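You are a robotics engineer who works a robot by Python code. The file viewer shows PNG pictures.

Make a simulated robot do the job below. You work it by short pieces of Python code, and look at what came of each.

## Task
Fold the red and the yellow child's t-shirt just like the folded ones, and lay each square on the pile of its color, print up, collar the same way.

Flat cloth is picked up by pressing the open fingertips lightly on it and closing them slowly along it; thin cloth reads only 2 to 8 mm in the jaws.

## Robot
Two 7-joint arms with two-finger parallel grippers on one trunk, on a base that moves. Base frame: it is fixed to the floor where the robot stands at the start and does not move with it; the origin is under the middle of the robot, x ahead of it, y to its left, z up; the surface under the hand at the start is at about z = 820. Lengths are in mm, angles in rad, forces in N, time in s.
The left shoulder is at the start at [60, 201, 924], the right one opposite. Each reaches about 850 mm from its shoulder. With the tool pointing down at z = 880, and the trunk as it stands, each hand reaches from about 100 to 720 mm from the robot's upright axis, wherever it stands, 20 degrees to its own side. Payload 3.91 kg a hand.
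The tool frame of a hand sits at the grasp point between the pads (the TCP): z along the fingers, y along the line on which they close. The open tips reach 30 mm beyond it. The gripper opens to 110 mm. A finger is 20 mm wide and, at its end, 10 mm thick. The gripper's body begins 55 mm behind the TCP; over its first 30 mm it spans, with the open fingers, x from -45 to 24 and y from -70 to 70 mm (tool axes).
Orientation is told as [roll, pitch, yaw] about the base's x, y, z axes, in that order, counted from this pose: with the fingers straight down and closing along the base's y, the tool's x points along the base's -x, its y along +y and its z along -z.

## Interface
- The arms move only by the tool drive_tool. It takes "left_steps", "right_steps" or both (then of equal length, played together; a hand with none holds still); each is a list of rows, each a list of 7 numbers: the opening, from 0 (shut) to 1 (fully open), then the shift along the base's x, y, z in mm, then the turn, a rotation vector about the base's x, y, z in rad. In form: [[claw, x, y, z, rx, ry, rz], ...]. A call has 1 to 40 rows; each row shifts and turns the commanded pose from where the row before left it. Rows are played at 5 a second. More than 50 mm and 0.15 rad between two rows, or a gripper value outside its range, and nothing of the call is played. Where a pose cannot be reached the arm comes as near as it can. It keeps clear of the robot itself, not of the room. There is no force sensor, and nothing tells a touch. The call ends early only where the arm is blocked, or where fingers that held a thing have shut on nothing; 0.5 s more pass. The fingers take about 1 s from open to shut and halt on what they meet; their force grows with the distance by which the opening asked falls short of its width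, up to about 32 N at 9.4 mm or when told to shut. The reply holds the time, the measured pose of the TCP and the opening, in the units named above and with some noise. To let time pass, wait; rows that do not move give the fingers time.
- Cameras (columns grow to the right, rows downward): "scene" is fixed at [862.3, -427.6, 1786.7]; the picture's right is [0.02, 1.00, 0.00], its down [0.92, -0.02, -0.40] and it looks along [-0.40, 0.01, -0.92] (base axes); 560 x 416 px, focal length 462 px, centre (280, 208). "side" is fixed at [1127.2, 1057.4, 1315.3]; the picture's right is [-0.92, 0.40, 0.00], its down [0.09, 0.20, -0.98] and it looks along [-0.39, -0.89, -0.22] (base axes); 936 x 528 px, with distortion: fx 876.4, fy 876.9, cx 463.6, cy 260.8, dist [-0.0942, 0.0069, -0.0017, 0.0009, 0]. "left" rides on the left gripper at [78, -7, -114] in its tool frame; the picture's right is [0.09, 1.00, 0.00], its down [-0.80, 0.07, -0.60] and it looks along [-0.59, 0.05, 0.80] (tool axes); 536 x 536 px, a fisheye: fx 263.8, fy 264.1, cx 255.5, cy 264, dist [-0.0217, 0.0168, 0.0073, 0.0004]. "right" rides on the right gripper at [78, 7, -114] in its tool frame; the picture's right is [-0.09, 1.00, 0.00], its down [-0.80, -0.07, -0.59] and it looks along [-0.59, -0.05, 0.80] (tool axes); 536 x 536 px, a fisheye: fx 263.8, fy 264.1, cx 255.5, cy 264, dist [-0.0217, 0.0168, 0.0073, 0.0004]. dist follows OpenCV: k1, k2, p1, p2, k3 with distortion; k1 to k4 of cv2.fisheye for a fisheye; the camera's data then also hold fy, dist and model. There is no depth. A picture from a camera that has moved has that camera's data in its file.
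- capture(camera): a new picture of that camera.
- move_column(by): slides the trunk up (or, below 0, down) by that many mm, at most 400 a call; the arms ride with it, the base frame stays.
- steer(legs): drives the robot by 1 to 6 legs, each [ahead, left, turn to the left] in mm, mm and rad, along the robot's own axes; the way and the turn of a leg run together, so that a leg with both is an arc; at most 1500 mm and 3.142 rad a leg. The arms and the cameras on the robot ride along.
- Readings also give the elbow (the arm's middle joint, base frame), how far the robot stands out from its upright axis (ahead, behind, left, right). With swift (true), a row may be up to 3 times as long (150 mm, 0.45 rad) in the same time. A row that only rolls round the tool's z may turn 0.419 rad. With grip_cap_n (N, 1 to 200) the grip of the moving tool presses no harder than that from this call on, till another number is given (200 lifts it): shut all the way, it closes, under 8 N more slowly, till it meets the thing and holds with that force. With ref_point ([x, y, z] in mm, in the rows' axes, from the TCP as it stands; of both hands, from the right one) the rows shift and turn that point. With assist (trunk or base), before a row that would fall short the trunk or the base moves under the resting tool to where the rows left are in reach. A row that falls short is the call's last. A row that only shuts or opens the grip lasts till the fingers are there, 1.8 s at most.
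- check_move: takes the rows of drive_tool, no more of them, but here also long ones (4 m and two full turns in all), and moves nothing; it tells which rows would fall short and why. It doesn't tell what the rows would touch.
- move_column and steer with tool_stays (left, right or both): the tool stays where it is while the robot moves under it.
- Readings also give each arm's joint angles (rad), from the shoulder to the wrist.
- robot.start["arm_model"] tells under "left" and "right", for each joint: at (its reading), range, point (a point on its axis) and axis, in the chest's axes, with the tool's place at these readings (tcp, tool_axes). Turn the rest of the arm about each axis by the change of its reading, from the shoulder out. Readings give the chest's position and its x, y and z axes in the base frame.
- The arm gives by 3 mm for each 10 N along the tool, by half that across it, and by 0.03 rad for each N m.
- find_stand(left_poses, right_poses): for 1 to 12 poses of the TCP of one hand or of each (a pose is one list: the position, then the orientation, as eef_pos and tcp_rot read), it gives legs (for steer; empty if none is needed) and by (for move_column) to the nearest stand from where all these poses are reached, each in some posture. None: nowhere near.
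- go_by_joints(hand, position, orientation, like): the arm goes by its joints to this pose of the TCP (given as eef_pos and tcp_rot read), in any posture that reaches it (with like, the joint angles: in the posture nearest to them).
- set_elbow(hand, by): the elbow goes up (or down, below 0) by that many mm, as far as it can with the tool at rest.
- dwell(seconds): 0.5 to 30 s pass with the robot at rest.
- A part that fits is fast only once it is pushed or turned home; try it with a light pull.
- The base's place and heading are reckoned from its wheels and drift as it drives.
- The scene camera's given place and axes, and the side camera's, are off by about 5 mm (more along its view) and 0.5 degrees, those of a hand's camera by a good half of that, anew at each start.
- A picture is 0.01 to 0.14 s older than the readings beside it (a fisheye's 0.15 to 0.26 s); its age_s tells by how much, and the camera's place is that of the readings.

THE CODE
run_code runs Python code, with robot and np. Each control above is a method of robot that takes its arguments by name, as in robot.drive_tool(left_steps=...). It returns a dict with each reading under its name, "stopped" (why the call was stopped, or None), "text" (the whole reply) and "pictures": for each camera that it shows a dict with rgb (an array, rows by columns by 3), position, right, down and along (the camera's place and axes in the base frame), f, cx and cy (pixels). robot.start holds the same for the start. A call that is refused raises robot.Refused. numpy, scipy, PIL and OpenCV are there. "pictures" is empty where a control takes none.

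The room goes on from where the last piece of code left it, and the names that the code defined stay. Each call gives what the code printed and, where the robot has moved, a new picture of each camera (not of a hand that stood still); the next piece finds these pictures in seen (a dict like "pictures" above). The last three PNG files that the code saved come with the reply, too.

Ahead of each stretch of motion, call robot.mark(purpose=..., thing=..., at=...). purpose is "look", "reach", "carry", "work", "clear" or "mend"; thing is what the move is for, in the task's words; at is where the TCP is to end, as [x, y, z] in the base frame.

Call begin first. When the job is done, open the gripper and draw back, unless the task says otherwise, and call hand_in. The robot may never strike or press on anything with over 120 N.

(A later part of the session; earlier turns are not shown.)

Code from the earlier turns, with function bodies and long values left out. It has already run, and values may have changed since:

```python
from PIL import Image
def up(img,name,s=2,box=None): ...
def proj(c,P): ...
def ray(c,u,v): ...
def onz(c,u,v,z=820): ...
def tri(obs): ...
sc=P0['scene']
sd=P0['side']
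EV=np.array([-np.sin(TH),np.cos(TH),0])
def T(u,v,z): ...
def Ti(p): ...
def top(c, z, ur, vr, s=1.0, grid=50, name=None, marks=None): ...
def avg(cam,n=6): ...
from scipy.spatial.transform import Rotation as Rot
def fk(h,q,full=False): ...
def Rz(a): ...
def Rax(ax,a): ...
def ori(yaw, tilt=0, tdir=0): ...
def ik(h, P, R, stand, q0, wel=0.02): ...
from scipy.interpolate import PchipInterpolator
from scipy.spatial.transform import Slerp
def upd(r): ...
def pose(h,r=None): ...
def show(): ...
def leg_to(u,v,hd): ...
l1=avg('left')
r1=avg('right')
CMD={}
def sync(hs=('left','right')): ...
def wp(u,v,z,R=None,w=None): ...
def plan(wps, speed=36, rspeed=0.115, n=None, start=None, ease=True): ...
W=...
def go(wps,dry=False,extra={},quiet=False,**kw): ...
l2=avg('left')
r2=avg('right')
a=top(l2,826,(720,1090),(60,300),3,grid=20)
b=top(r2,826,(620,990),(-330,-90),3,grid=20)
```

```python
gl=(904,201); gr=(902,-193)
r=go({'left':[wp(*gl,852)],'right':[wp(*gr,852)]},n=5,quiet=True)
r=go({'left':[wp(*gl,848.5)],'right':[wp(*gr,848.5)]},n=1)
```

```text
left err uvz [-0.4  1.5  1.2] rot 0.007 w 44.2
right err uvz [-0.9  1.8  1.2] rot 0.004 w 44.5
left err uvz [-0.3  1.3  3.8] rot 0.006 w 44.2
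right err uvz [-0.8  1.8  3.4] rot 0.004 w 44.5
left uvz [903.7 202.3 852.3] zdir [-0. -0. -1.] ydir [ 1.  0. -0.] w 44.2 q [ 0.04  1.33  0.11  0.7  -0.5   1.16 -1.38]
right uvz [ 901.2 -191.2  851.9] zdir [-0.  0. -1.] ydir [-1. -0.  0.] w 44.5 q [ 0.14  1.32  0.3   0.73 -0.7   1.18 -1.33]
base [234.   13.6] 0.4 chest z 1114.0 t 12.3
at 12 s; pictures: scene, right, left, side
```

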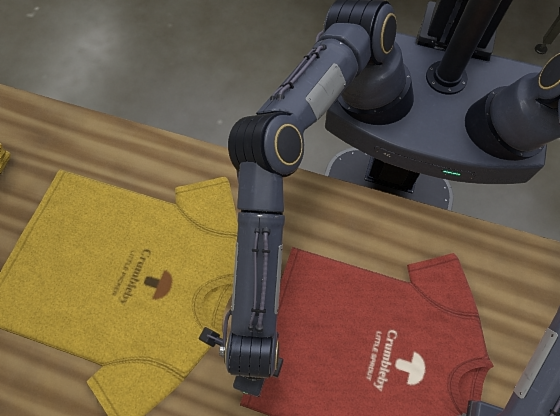

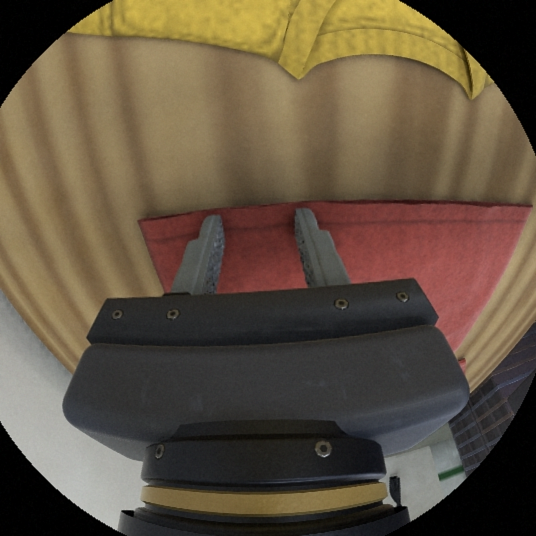

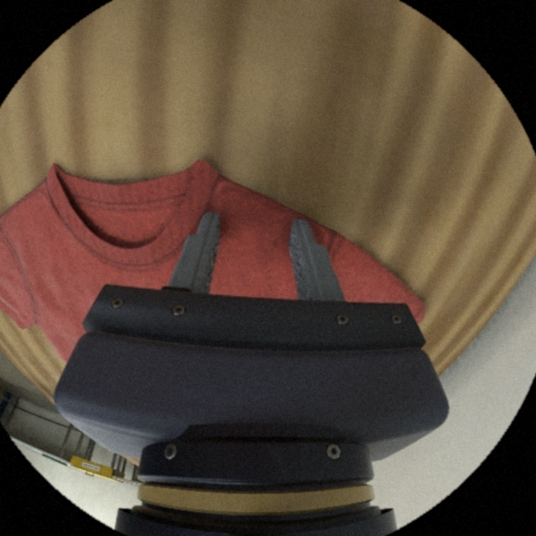

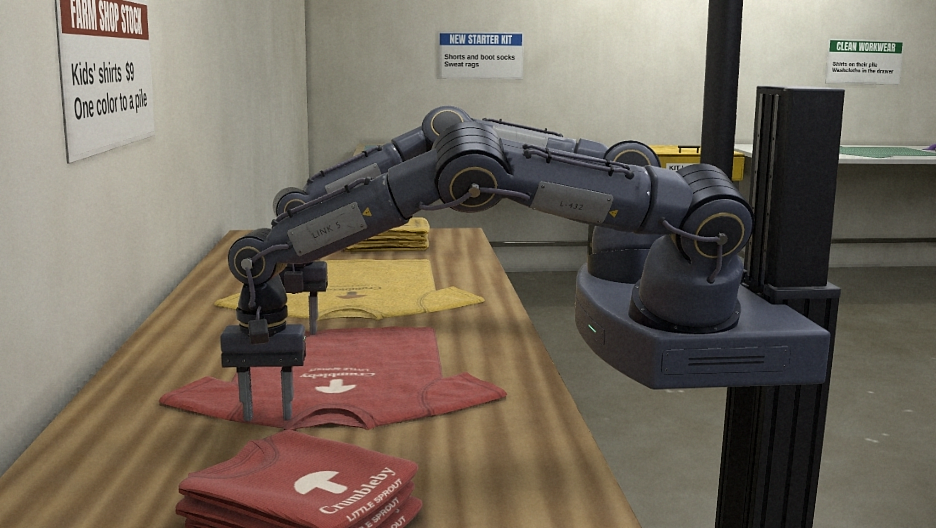

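```python
def close(hs=('left','right'),step=4.4,hold=2,to=0):
    w0=max(CMD[h][2] for h in hs); n=int(np.ceil((w0-to)/step))
    rows={h+'_steps':[[float((CMD[h][2]+(to-CMD[h][2])*(i+1)/n)/110),0,0,0,0,0,0] for i in range(n)]+[[to/110,0,0,0,0,0,0]]*hold for h in hs}
    for h in rows:
        for rw in rows[h]: rw[0]=float(np.clip(rw[0],0,1))
    r=upd(robot.drive_tool(**rows))
    for h in hs: CMD[h][2]=to
    show(); return r
robot.mark(purpose='work',thing='red t-shirt',at=list(map(float,T(903,201,850))))
r=close()
l3=avg('left',3); r3=avg('right',3)
up(np.hstack([l3['rgb'][130:330,130:390],r3['rgb'][130:330,130:390]]),'a.png',3.2)
```

```text
left uvz [903.6 202.5 852.4] zdir [-0. -0. -1.] ydir [ 1. -0. -0.] w 4.8 q [ 0.05  1.33  0.11  0.71 -0.5   1.15 -1.38]
right uvz [ 901.3 -191.4  851.9] zdir [ 0. -0. -1.] ydir [-1.   -0.01 -0.  ] w 3.5 q [ 0.14  1.31  0.3   0.74 -0.71  1.17 -1.33]
base [234.   13.6] 0.4 chest z 1113.8 t 28.3
at 28 s; pictures: scene, right, left, side, a.png
```

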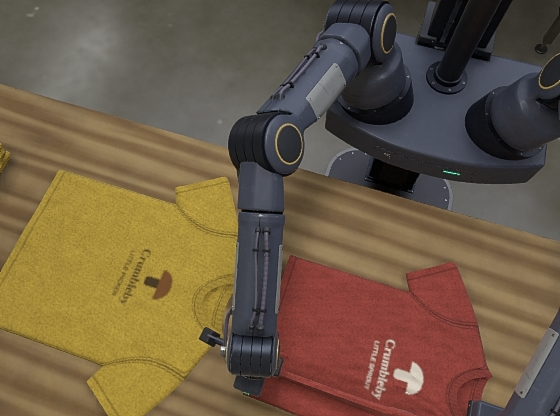

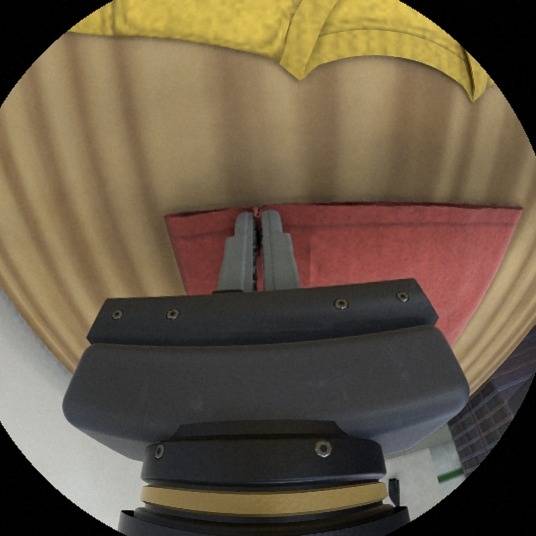

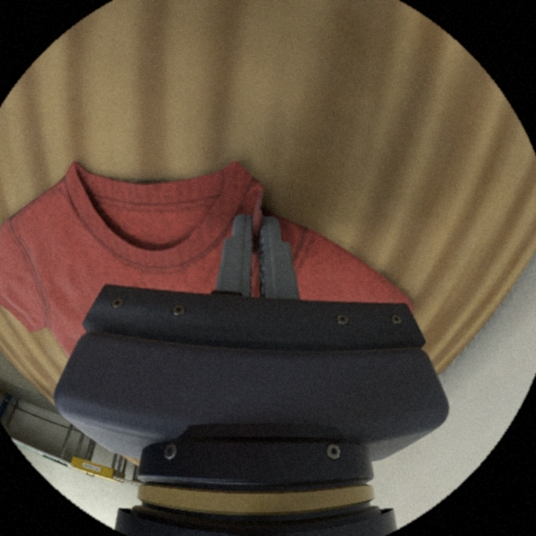

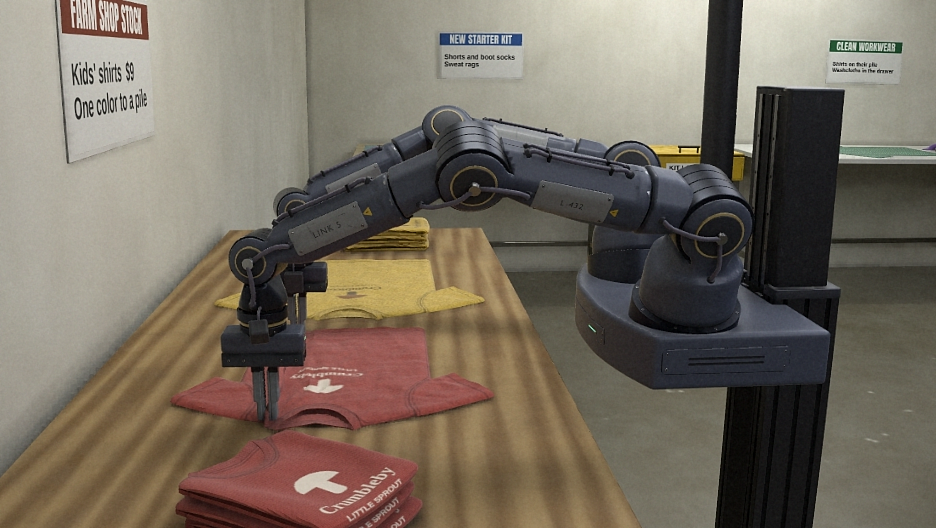

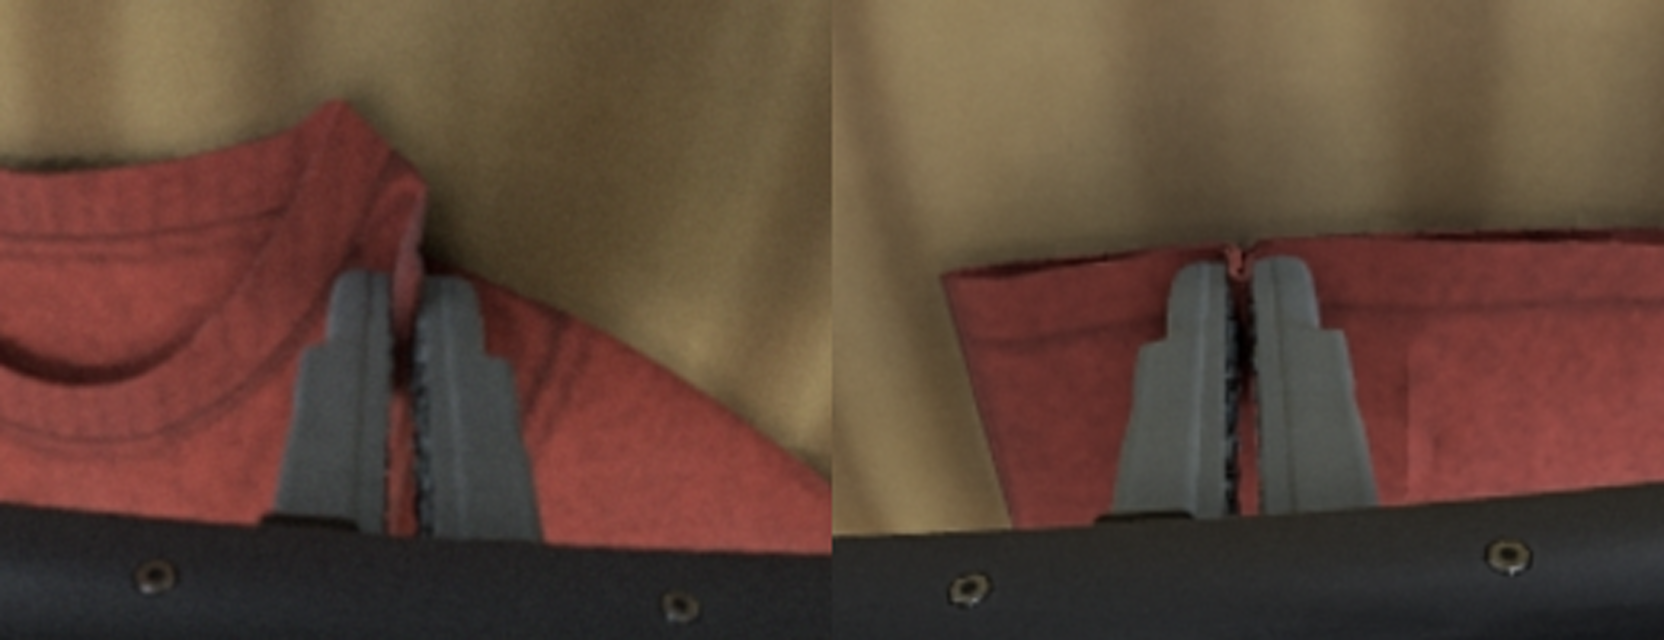

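```python
def two(pts,vl,vr,yl=-90,yr=90):
    return {'left':[wp(u+1,vl,z,ori(yl,t,0),w) for u,z,t,w in pts],'right':[wp(u-1,vr,z,ori(yr,t,0),w) for u,z,t,w in pts]}
print(robot.capture(camera='scene')['text'])
W=two([(900,950,4,0),(906,1080,15,0),(925,1205,28,0)],203,-195)
go(W,dry=True,speed=28)
Wall=two([(900,950,4,0),(906,1080,15,0),(925,1205,28,0),(800,1085,28,0),(680,960,28,0),(590,875,28,0),(555,852,28,0)],203,-195)
go(Wall,dry=True,speed=32)
robot.mark(purpose='work',thing='red t-shirt',at=list(map(float,T(925,203,1205))))
r=go(W,speed=28)
```

```text
taken
15 rows: every row is in reach
30 rows: every row is in reach
left err uvz [-0.2  0.8  0.2] rot 0.006 w 4.5
right err uvz [-0.8  1.6  1. ] rot 0.006 w 3.5
left uvz [ 925.8  203.8 1205.2] zdir [ 0.46 -0.   -0.89] ydir [ 0.89 -0.    0.46] w 4.5 q [-0.14  0.76  0.14  0.79 -0.54  1.2  -1.35]
right uvz [ 923.2 -193.4 1206. ] zdir [ 0.47  0.   -0.88] ydir [-0.88 -0.   -0.47] w 3.5 q [-0.    0.74  0.38  0.82 -0.72  1.23 -1.31]
base [234.   13.6] 0.4 chest z 1113.5 t 31.9
at 32 s; pictures: scene, right, left, side
```

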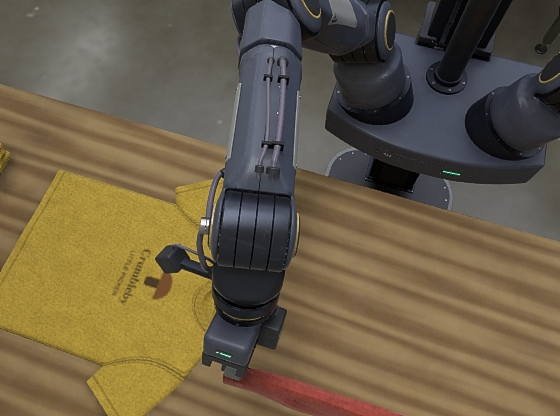

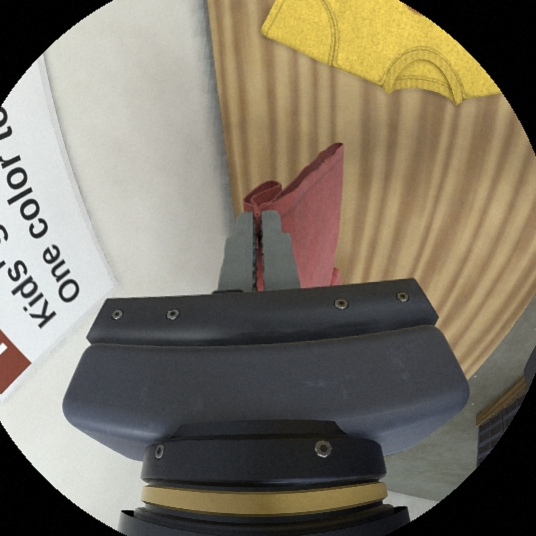

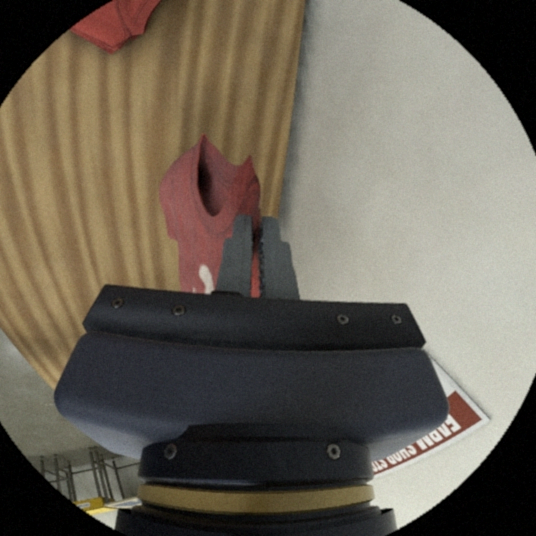

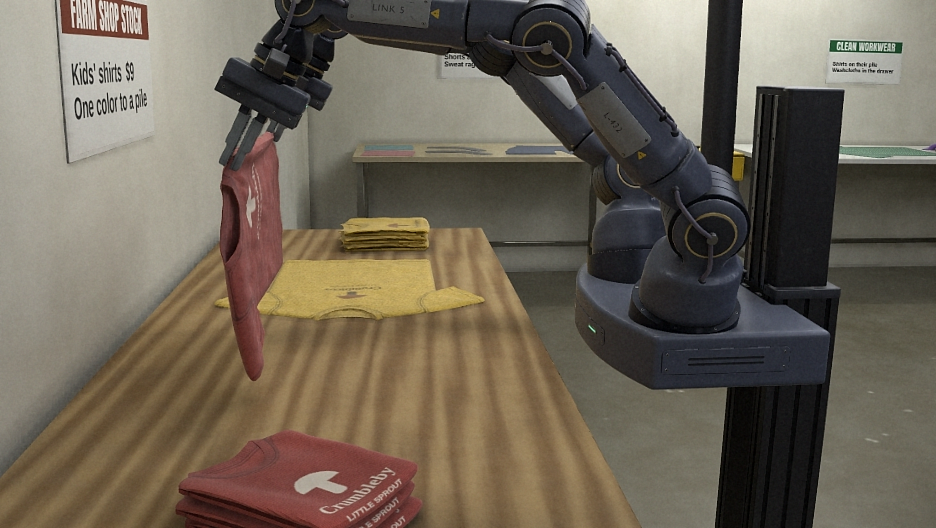

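```python
def onv(c,px,py,v):
    w=ray(c,px,py); p=np.asarray(c['position']); return Ti(p+w*(v-p@EV)/(w@EV))
print('sleeve tip',onv(sd,255,381,130),'finger tip',onv(sd,229,168,203), 'true tip',Ti(pose('left')[0]+30*pose('left')[1][:,2]))
s4=avg('side',3); l4=avg('left',3); r4=avg('right',3)
up(s4['rgb'],'a.png',3.5,(170,100,350,400))
up(np.hstack([l4['rgb'][110:330,130:390],r4['rgb'][110:330,130:390]]),'b.png',3.2)
```

```text
sleeve tip [934.62 130.   857.98] finger tip [ 940.4   203.   1181.42] true tip [ 939.74  203.8  1178.63]
at 34 s; pictures: a.png, b.png
```

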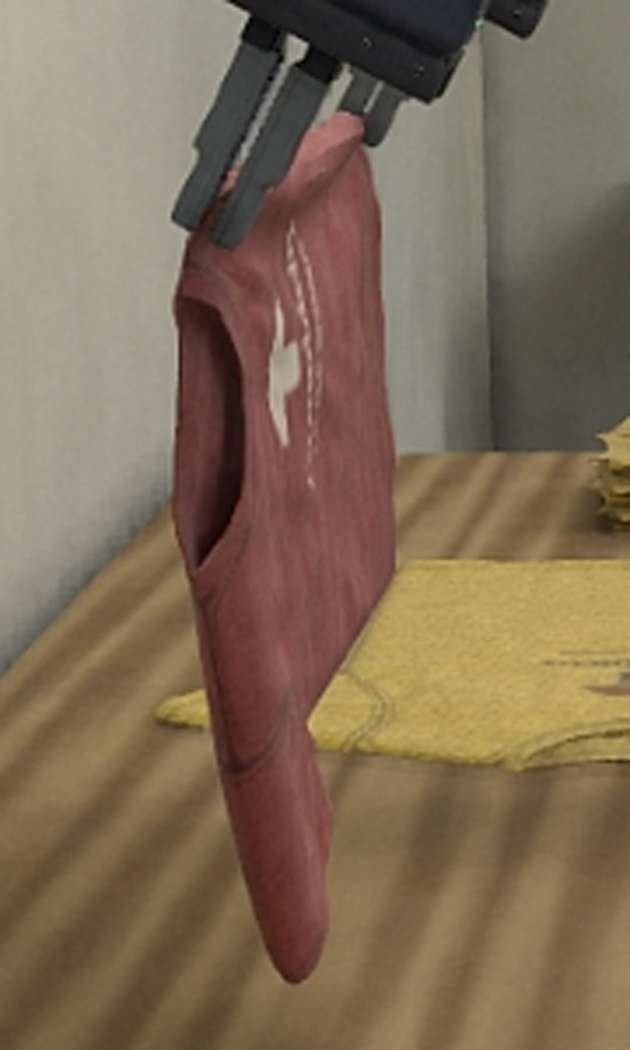

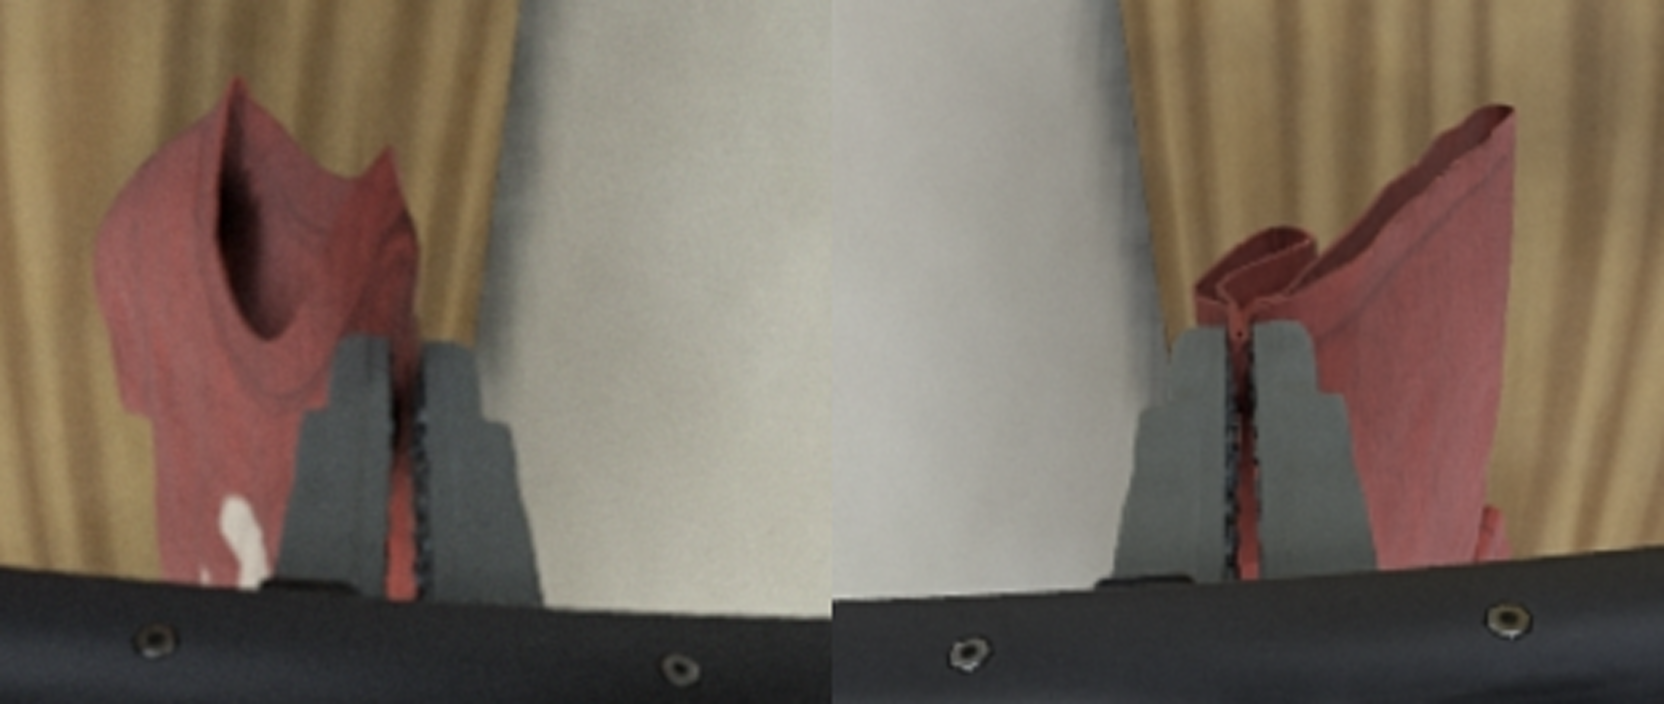

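```python
W=two([(880,1158,28,0),(760,1052,28,0),(660,955,28,0),(590,885,28,0),(553,858,28,0)],203,-195)
robot.mark(purpose='work',thing='red t-shirt',at=list(map(float,T(553,203,858))))
r=go(W,speed=26)
```

```text
left err uvz [-0.5  1.4  0.3] rot 0.004 w 4.5
right err uvz [-1.2  1.5  1. ] rot 0.006 w 3.5
left uvz [553.5 204.4 858.3] zdir [ 0.47 -0.   -0.89] ydir [ 0.89 -0.    0.47] w 4.5 q [ 0.16  0.84  0.06  2.59 -2.76  0.87  1.02]
right uvz [ 550.8 -193.5  859. ] zdir [ 0.47  0.   -0.88] ydir [-0.88 -0.   -0.47] w 3.5 q [ 0.43  0.82  0.23  2.6  -2.75  0.9   0.82]
base [234.   13.6] 0.4 chest z 1113.7 t 39.2
at 39 s; pictures: scene, right, left, side
```

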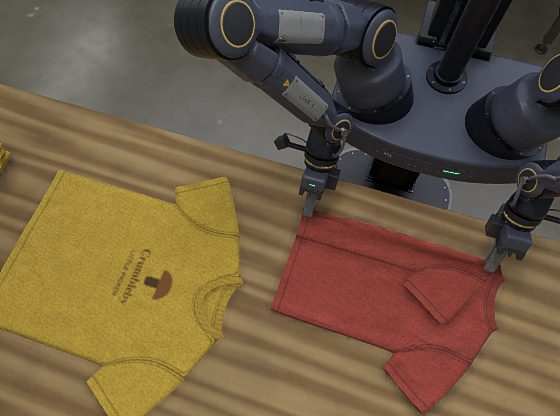

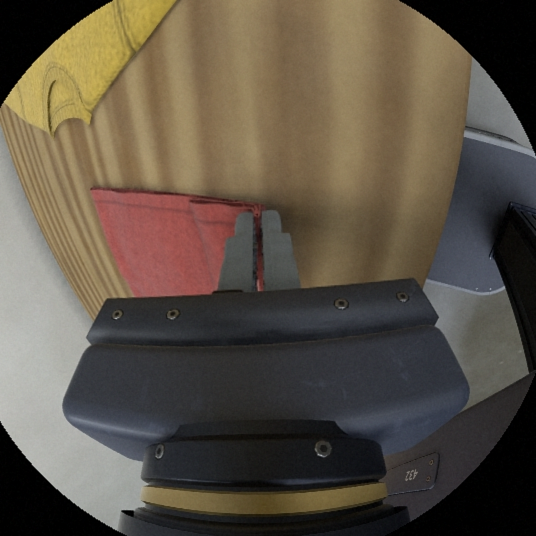

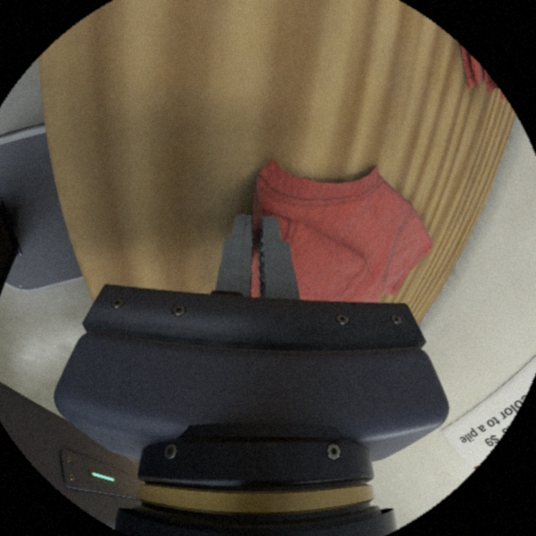

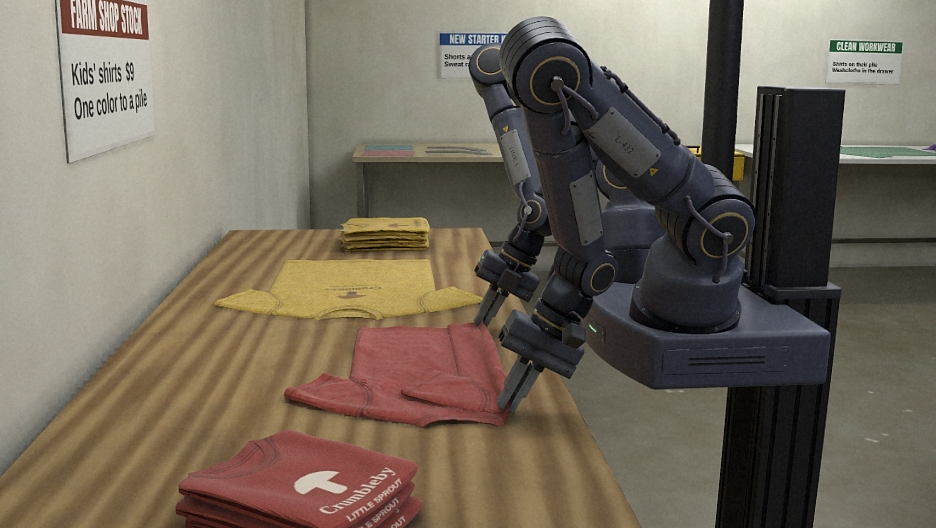

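```python
def sctop(ur,vr,s=2.2,z=823,name='a.png',n=4,grid=50,marks=None):
    c=avg('scene',n); c['position']=np.asarray(c['position'])+SOFF
    top(c,z,ur,vr,s,name=name,grid=grid,marks=marks); return c
# offset of the scene camera against the hand cameras, from the start pose of the red shirt
for nm,px,ref in (('hem near',(292.5,247.3),(649,-205)),('hem far',(240.5,405),(978,-204)),('collar',(493.5,365.5),(762,243)),('sleeve',(455,253),(555,132))):
    print(nm,Ti(onz(sc,*px,823))[:2],ref)
SOFF=T(8,-4,0)
c=sctop((500,950),(-300,330))
l5=avg('left',3); r5=avg('right',3)
a=top(l5,825,(500,930),(100,300),2.5,grid=20); b=top(r5,825,(500,930),(-260,-60),2.5,grid=20)
Image.fromarray(np.hstack([a,b])).save('b.png')
```

```text
hem near [ 639.55 -199.05] (649, -205)
hem far [ 973.65 -200.18] (978, -204)
collar [752.83 252.48] (762, 243)
sleeve [543.81 142.  ] (555, 132)
at 39 s; pictures: a.png, b.png
```

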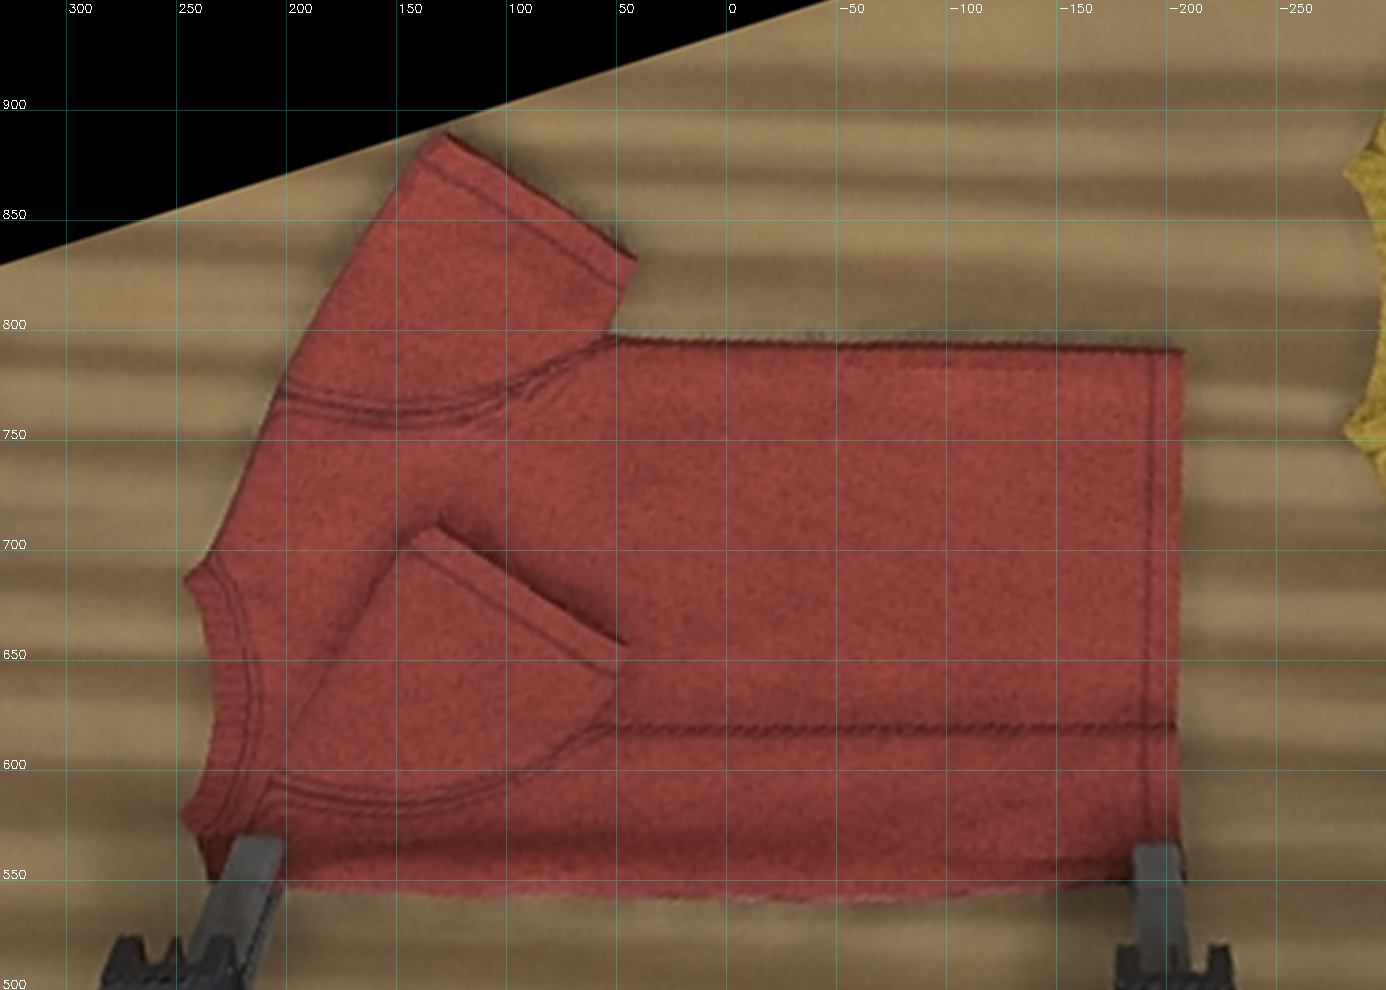

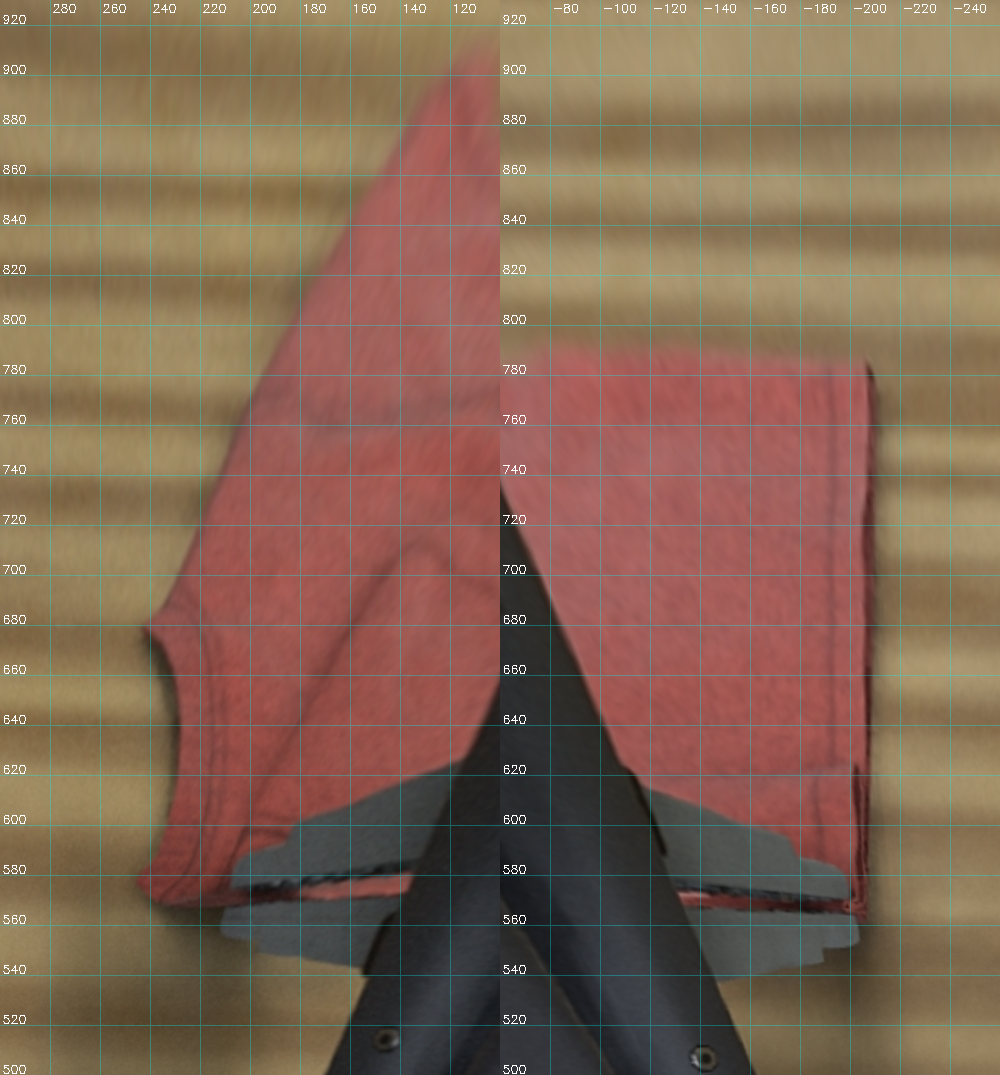

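```python
def grip(w,hs=('left','right')):
    r=upd(robot.drive_tool(**{h+'_steps':[[w/110,0,0,0,0,0,0]] for h in hs}))
    for h in hs: CMD[h][2]=w
    return r
def tw(u,v,z,R,w=None): return (T(u,v,z)-30*R[:,2],R,w)
W={'left':[wp(546,203,885,ori(-90,24),26),wp(570,198,925,ori(-90,18),30),wp(760,150,935,ori(-90,4),32),wp(852,126,885,ori(-90),32)],
   'right':[wp(544,-195,885,ori(90,24),26),wp(565,-195,925,ori(90,18),30),wp(700,-196,935,ori(90,4),32),wp(765,-196,885,ori(90),32)]}
go(W,dry=True)
robot.mark(purpose='clear',thing='red t-shirt',at=list(map(float,T(546,203,885))))
grip(26)
robot.mark(purpose='reach',thing='red t-shirt sleeve and hem corner',at=list(map(float,T(852,126,850))))
r=go(W,speed=30)
l5=avg('left',3); r5=avg('right',3)
a=top(l5,824,(520,930),(40,280),2.5,grid=20); b=top(r5,824,(520,930),(-260,-60),2.5,grid=20)
Image.fromarray(np.hstack([a,b])).save('b.png')
```

```text
14 rows: every row is in reach
left err uvz [-0.6  1.9 -0.5] rot 0.003 w 30.7
right err uvz [-1.   0.9 -0.3] rot 0.003 w 30.4
left uvz [851.4 127.9 884.5] zdir [-0. -0. -1.] ydir [ 1. -0. -0.] w 30.7 q [-0.06  1.16  0.15  1.05 -0.57  1.05 -1.13]
right uvz [ 764.  -195.1  884.7] zdir [-0.  0. -1.] ydir [-1. -0.  0.] w 30.4 q [ 0.19  0.89  0.23  1.54 -0.73  0.85 -1.08]
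base [234.   13.6] 0.4 chest z 1113.9 t 43.6
at 44 s; pictures: scene, right, left, side, b.png
```

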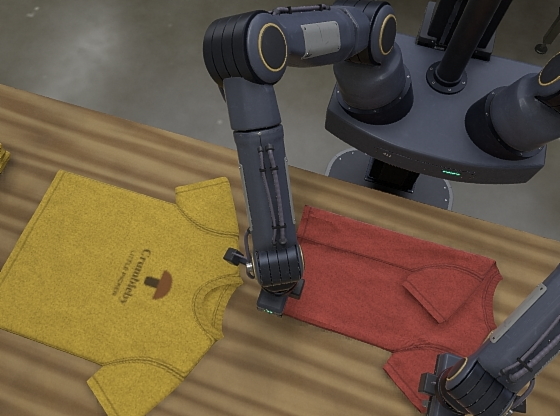

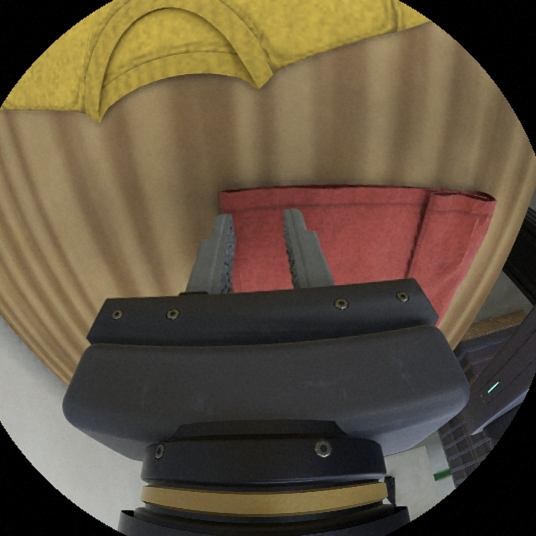

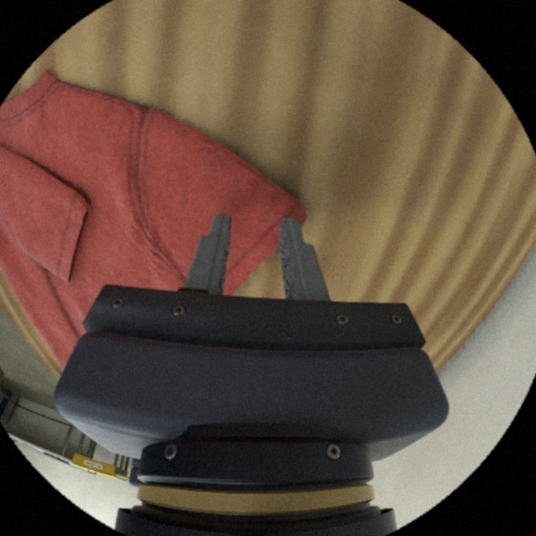

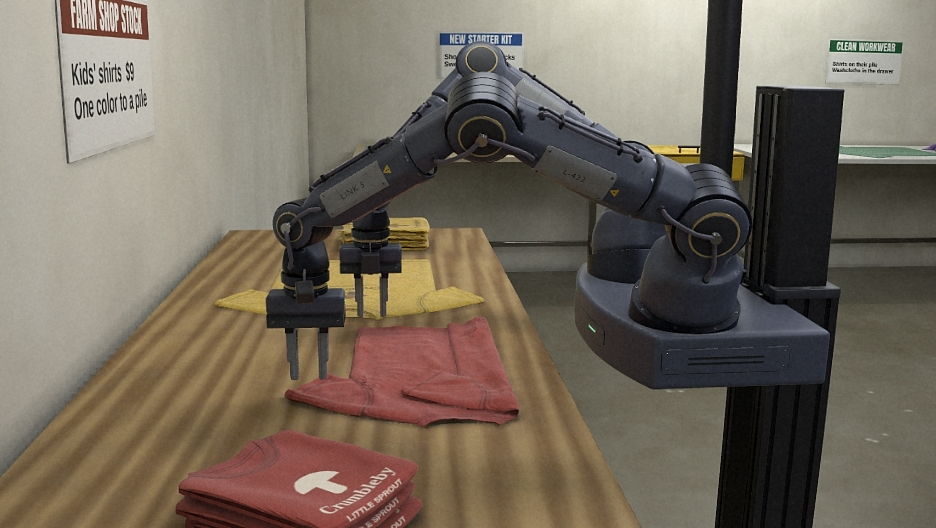

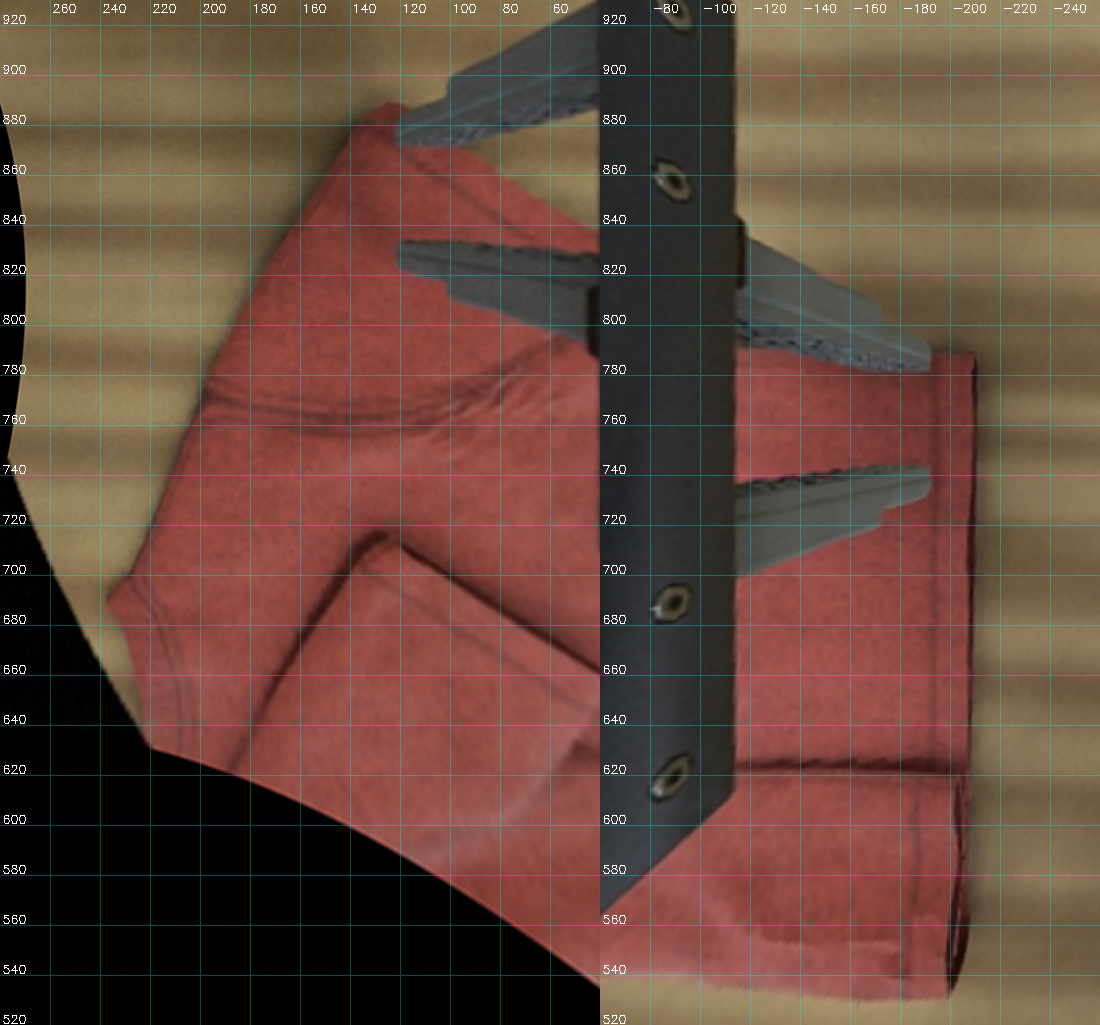

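```python
def pinch(shift,n=8,hs=('left','right')):
    # close slowly while the hand shifts so one finger stays where it is
    rows={}
    for h in hs:
        w0=CMD[h][2]; d=np.asarray(shift[h],float)/n
        rows[h+'_steps']=[[float(max(0,w0*(1-(i+1)/n))/110),*map(float,d),0,0,0] for i in range(n)]+[[0,0,0,0,0,0,0]]
    r=upd(robot.drive_tool(**rows))
    for h in hs: CMD[h][0]=CMD[h][0]+np.asarray(shift[h],float); CMD[h][2]=0
    show(); return r
r=go({'left':[wp(853,123,849.5)],'right':[wp(768,-198,849.5)]},n=5,quiet=True)
robot.mark(purpose='work',thing='red t-shirt sleeve and hem corner',at=list(map(float,T(839,123,850))))
r=pinch({'left':T(-14,0,0),'right':T(-14,0,0)})
l3=avg('left',2); r3=avg('right',2)
up(np.hstack([l3['rgb'][130:330,130:390],r3['rgb'][130:330,130:390]]),'a.png',3.2)
```

```text
left err uvz [-0.4  2.1  2.9] rot 0.005 w 30.7
right err uvz [-1.3  1.2  2.3] rot 0.002 w 30.4
left uvz [840.3 124.9 852.4] zdir [ 0. -0. -1.] ydir [1. 0. 0.] w 1.9 q [-0.05  1.2   0.13  1.1  -0.58  0.96 -1.1 ]
right uvz [ 754.1 -196.1  852. ] zdir [ 0.01  0.   -1.  ] ydir [-1.   -0.   -0.01] w 1.9 q [ 0.19  0.94  0.19  1.58 -0.77  0.75 -1.05]
base [234.   13.6] 0.4 chest z 1114.0 t 47.0
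at 47 s; pictures: scene, right, left, side, a.png
```

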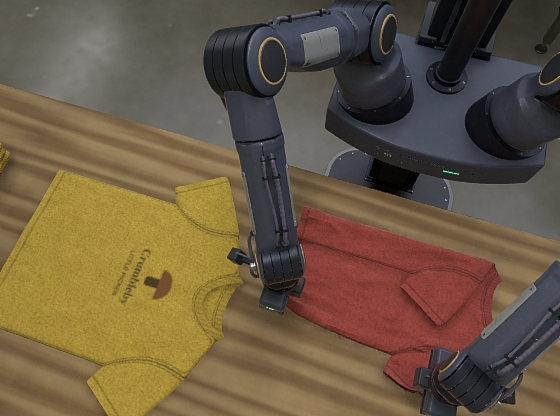

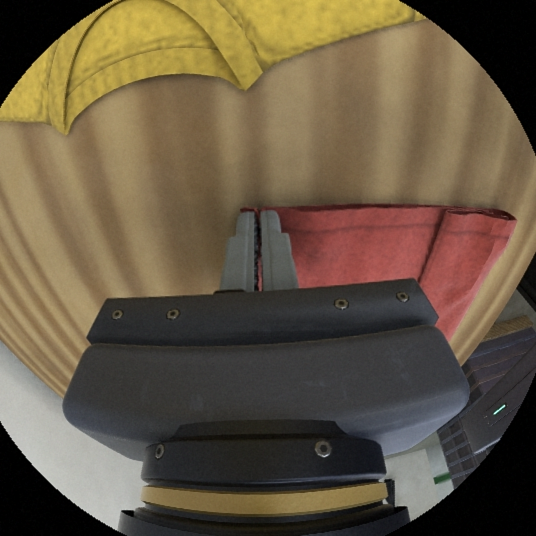

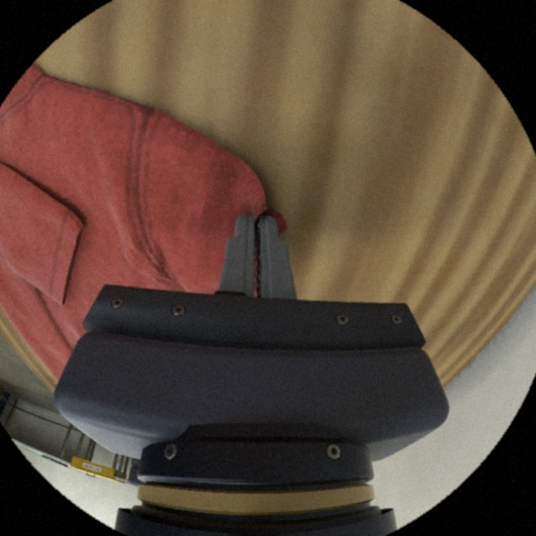

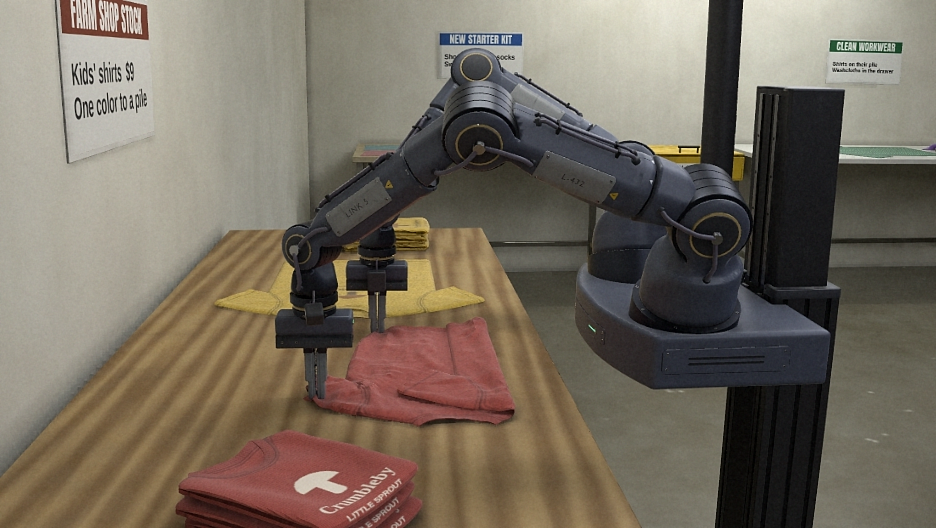

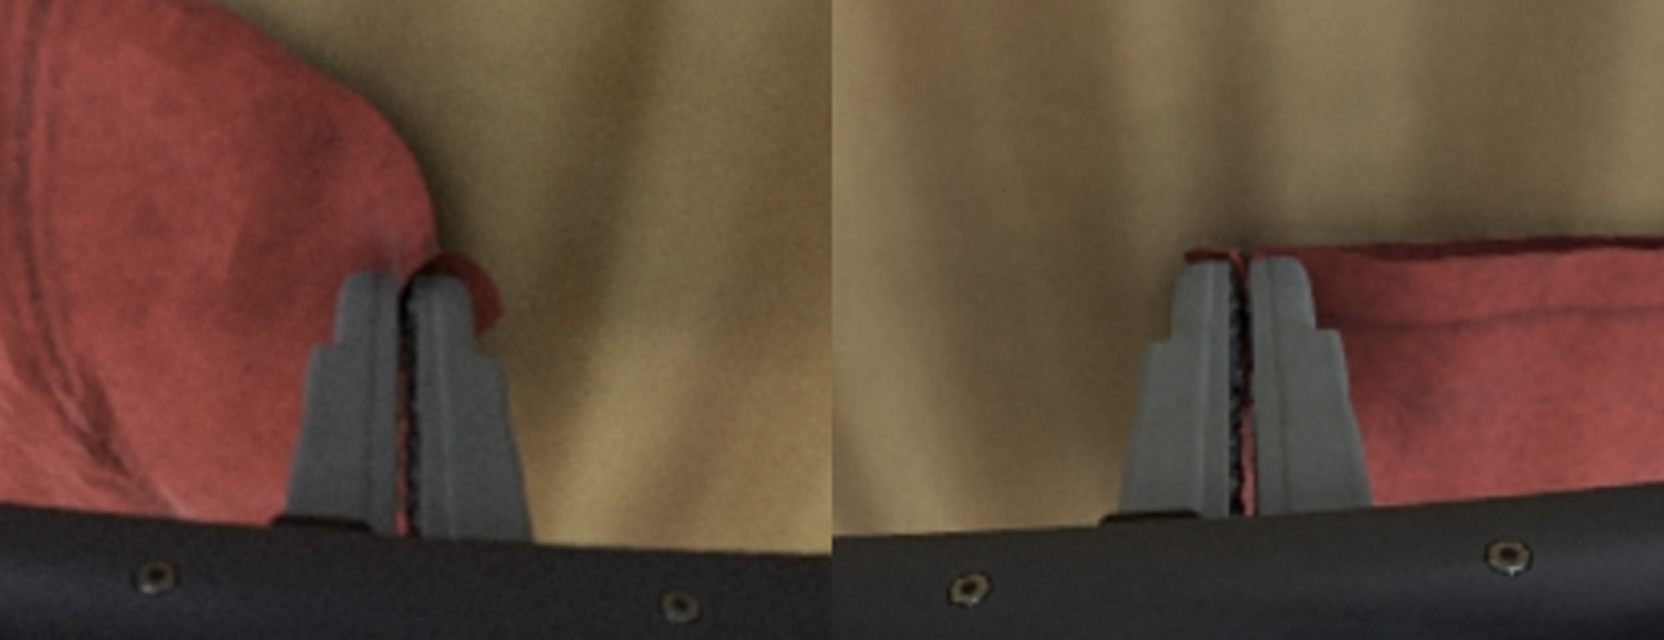

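```python
SOFF=T(8,-6,0)
c=sctop((500,950),(-300,330))
a=top(l3,824,(520,930),(40,280),2.5,grid=20); b=top(r3,824,(520,930),(-260,-60),2.5,grid=20)
Image.fromarray(np.hstack([a,b])).save('b.png')
up(r3['rgb'],'c.png',5,(220,180,536,290))
```

```text
at 47 s; pictures: a.png, b.png, c.png
```

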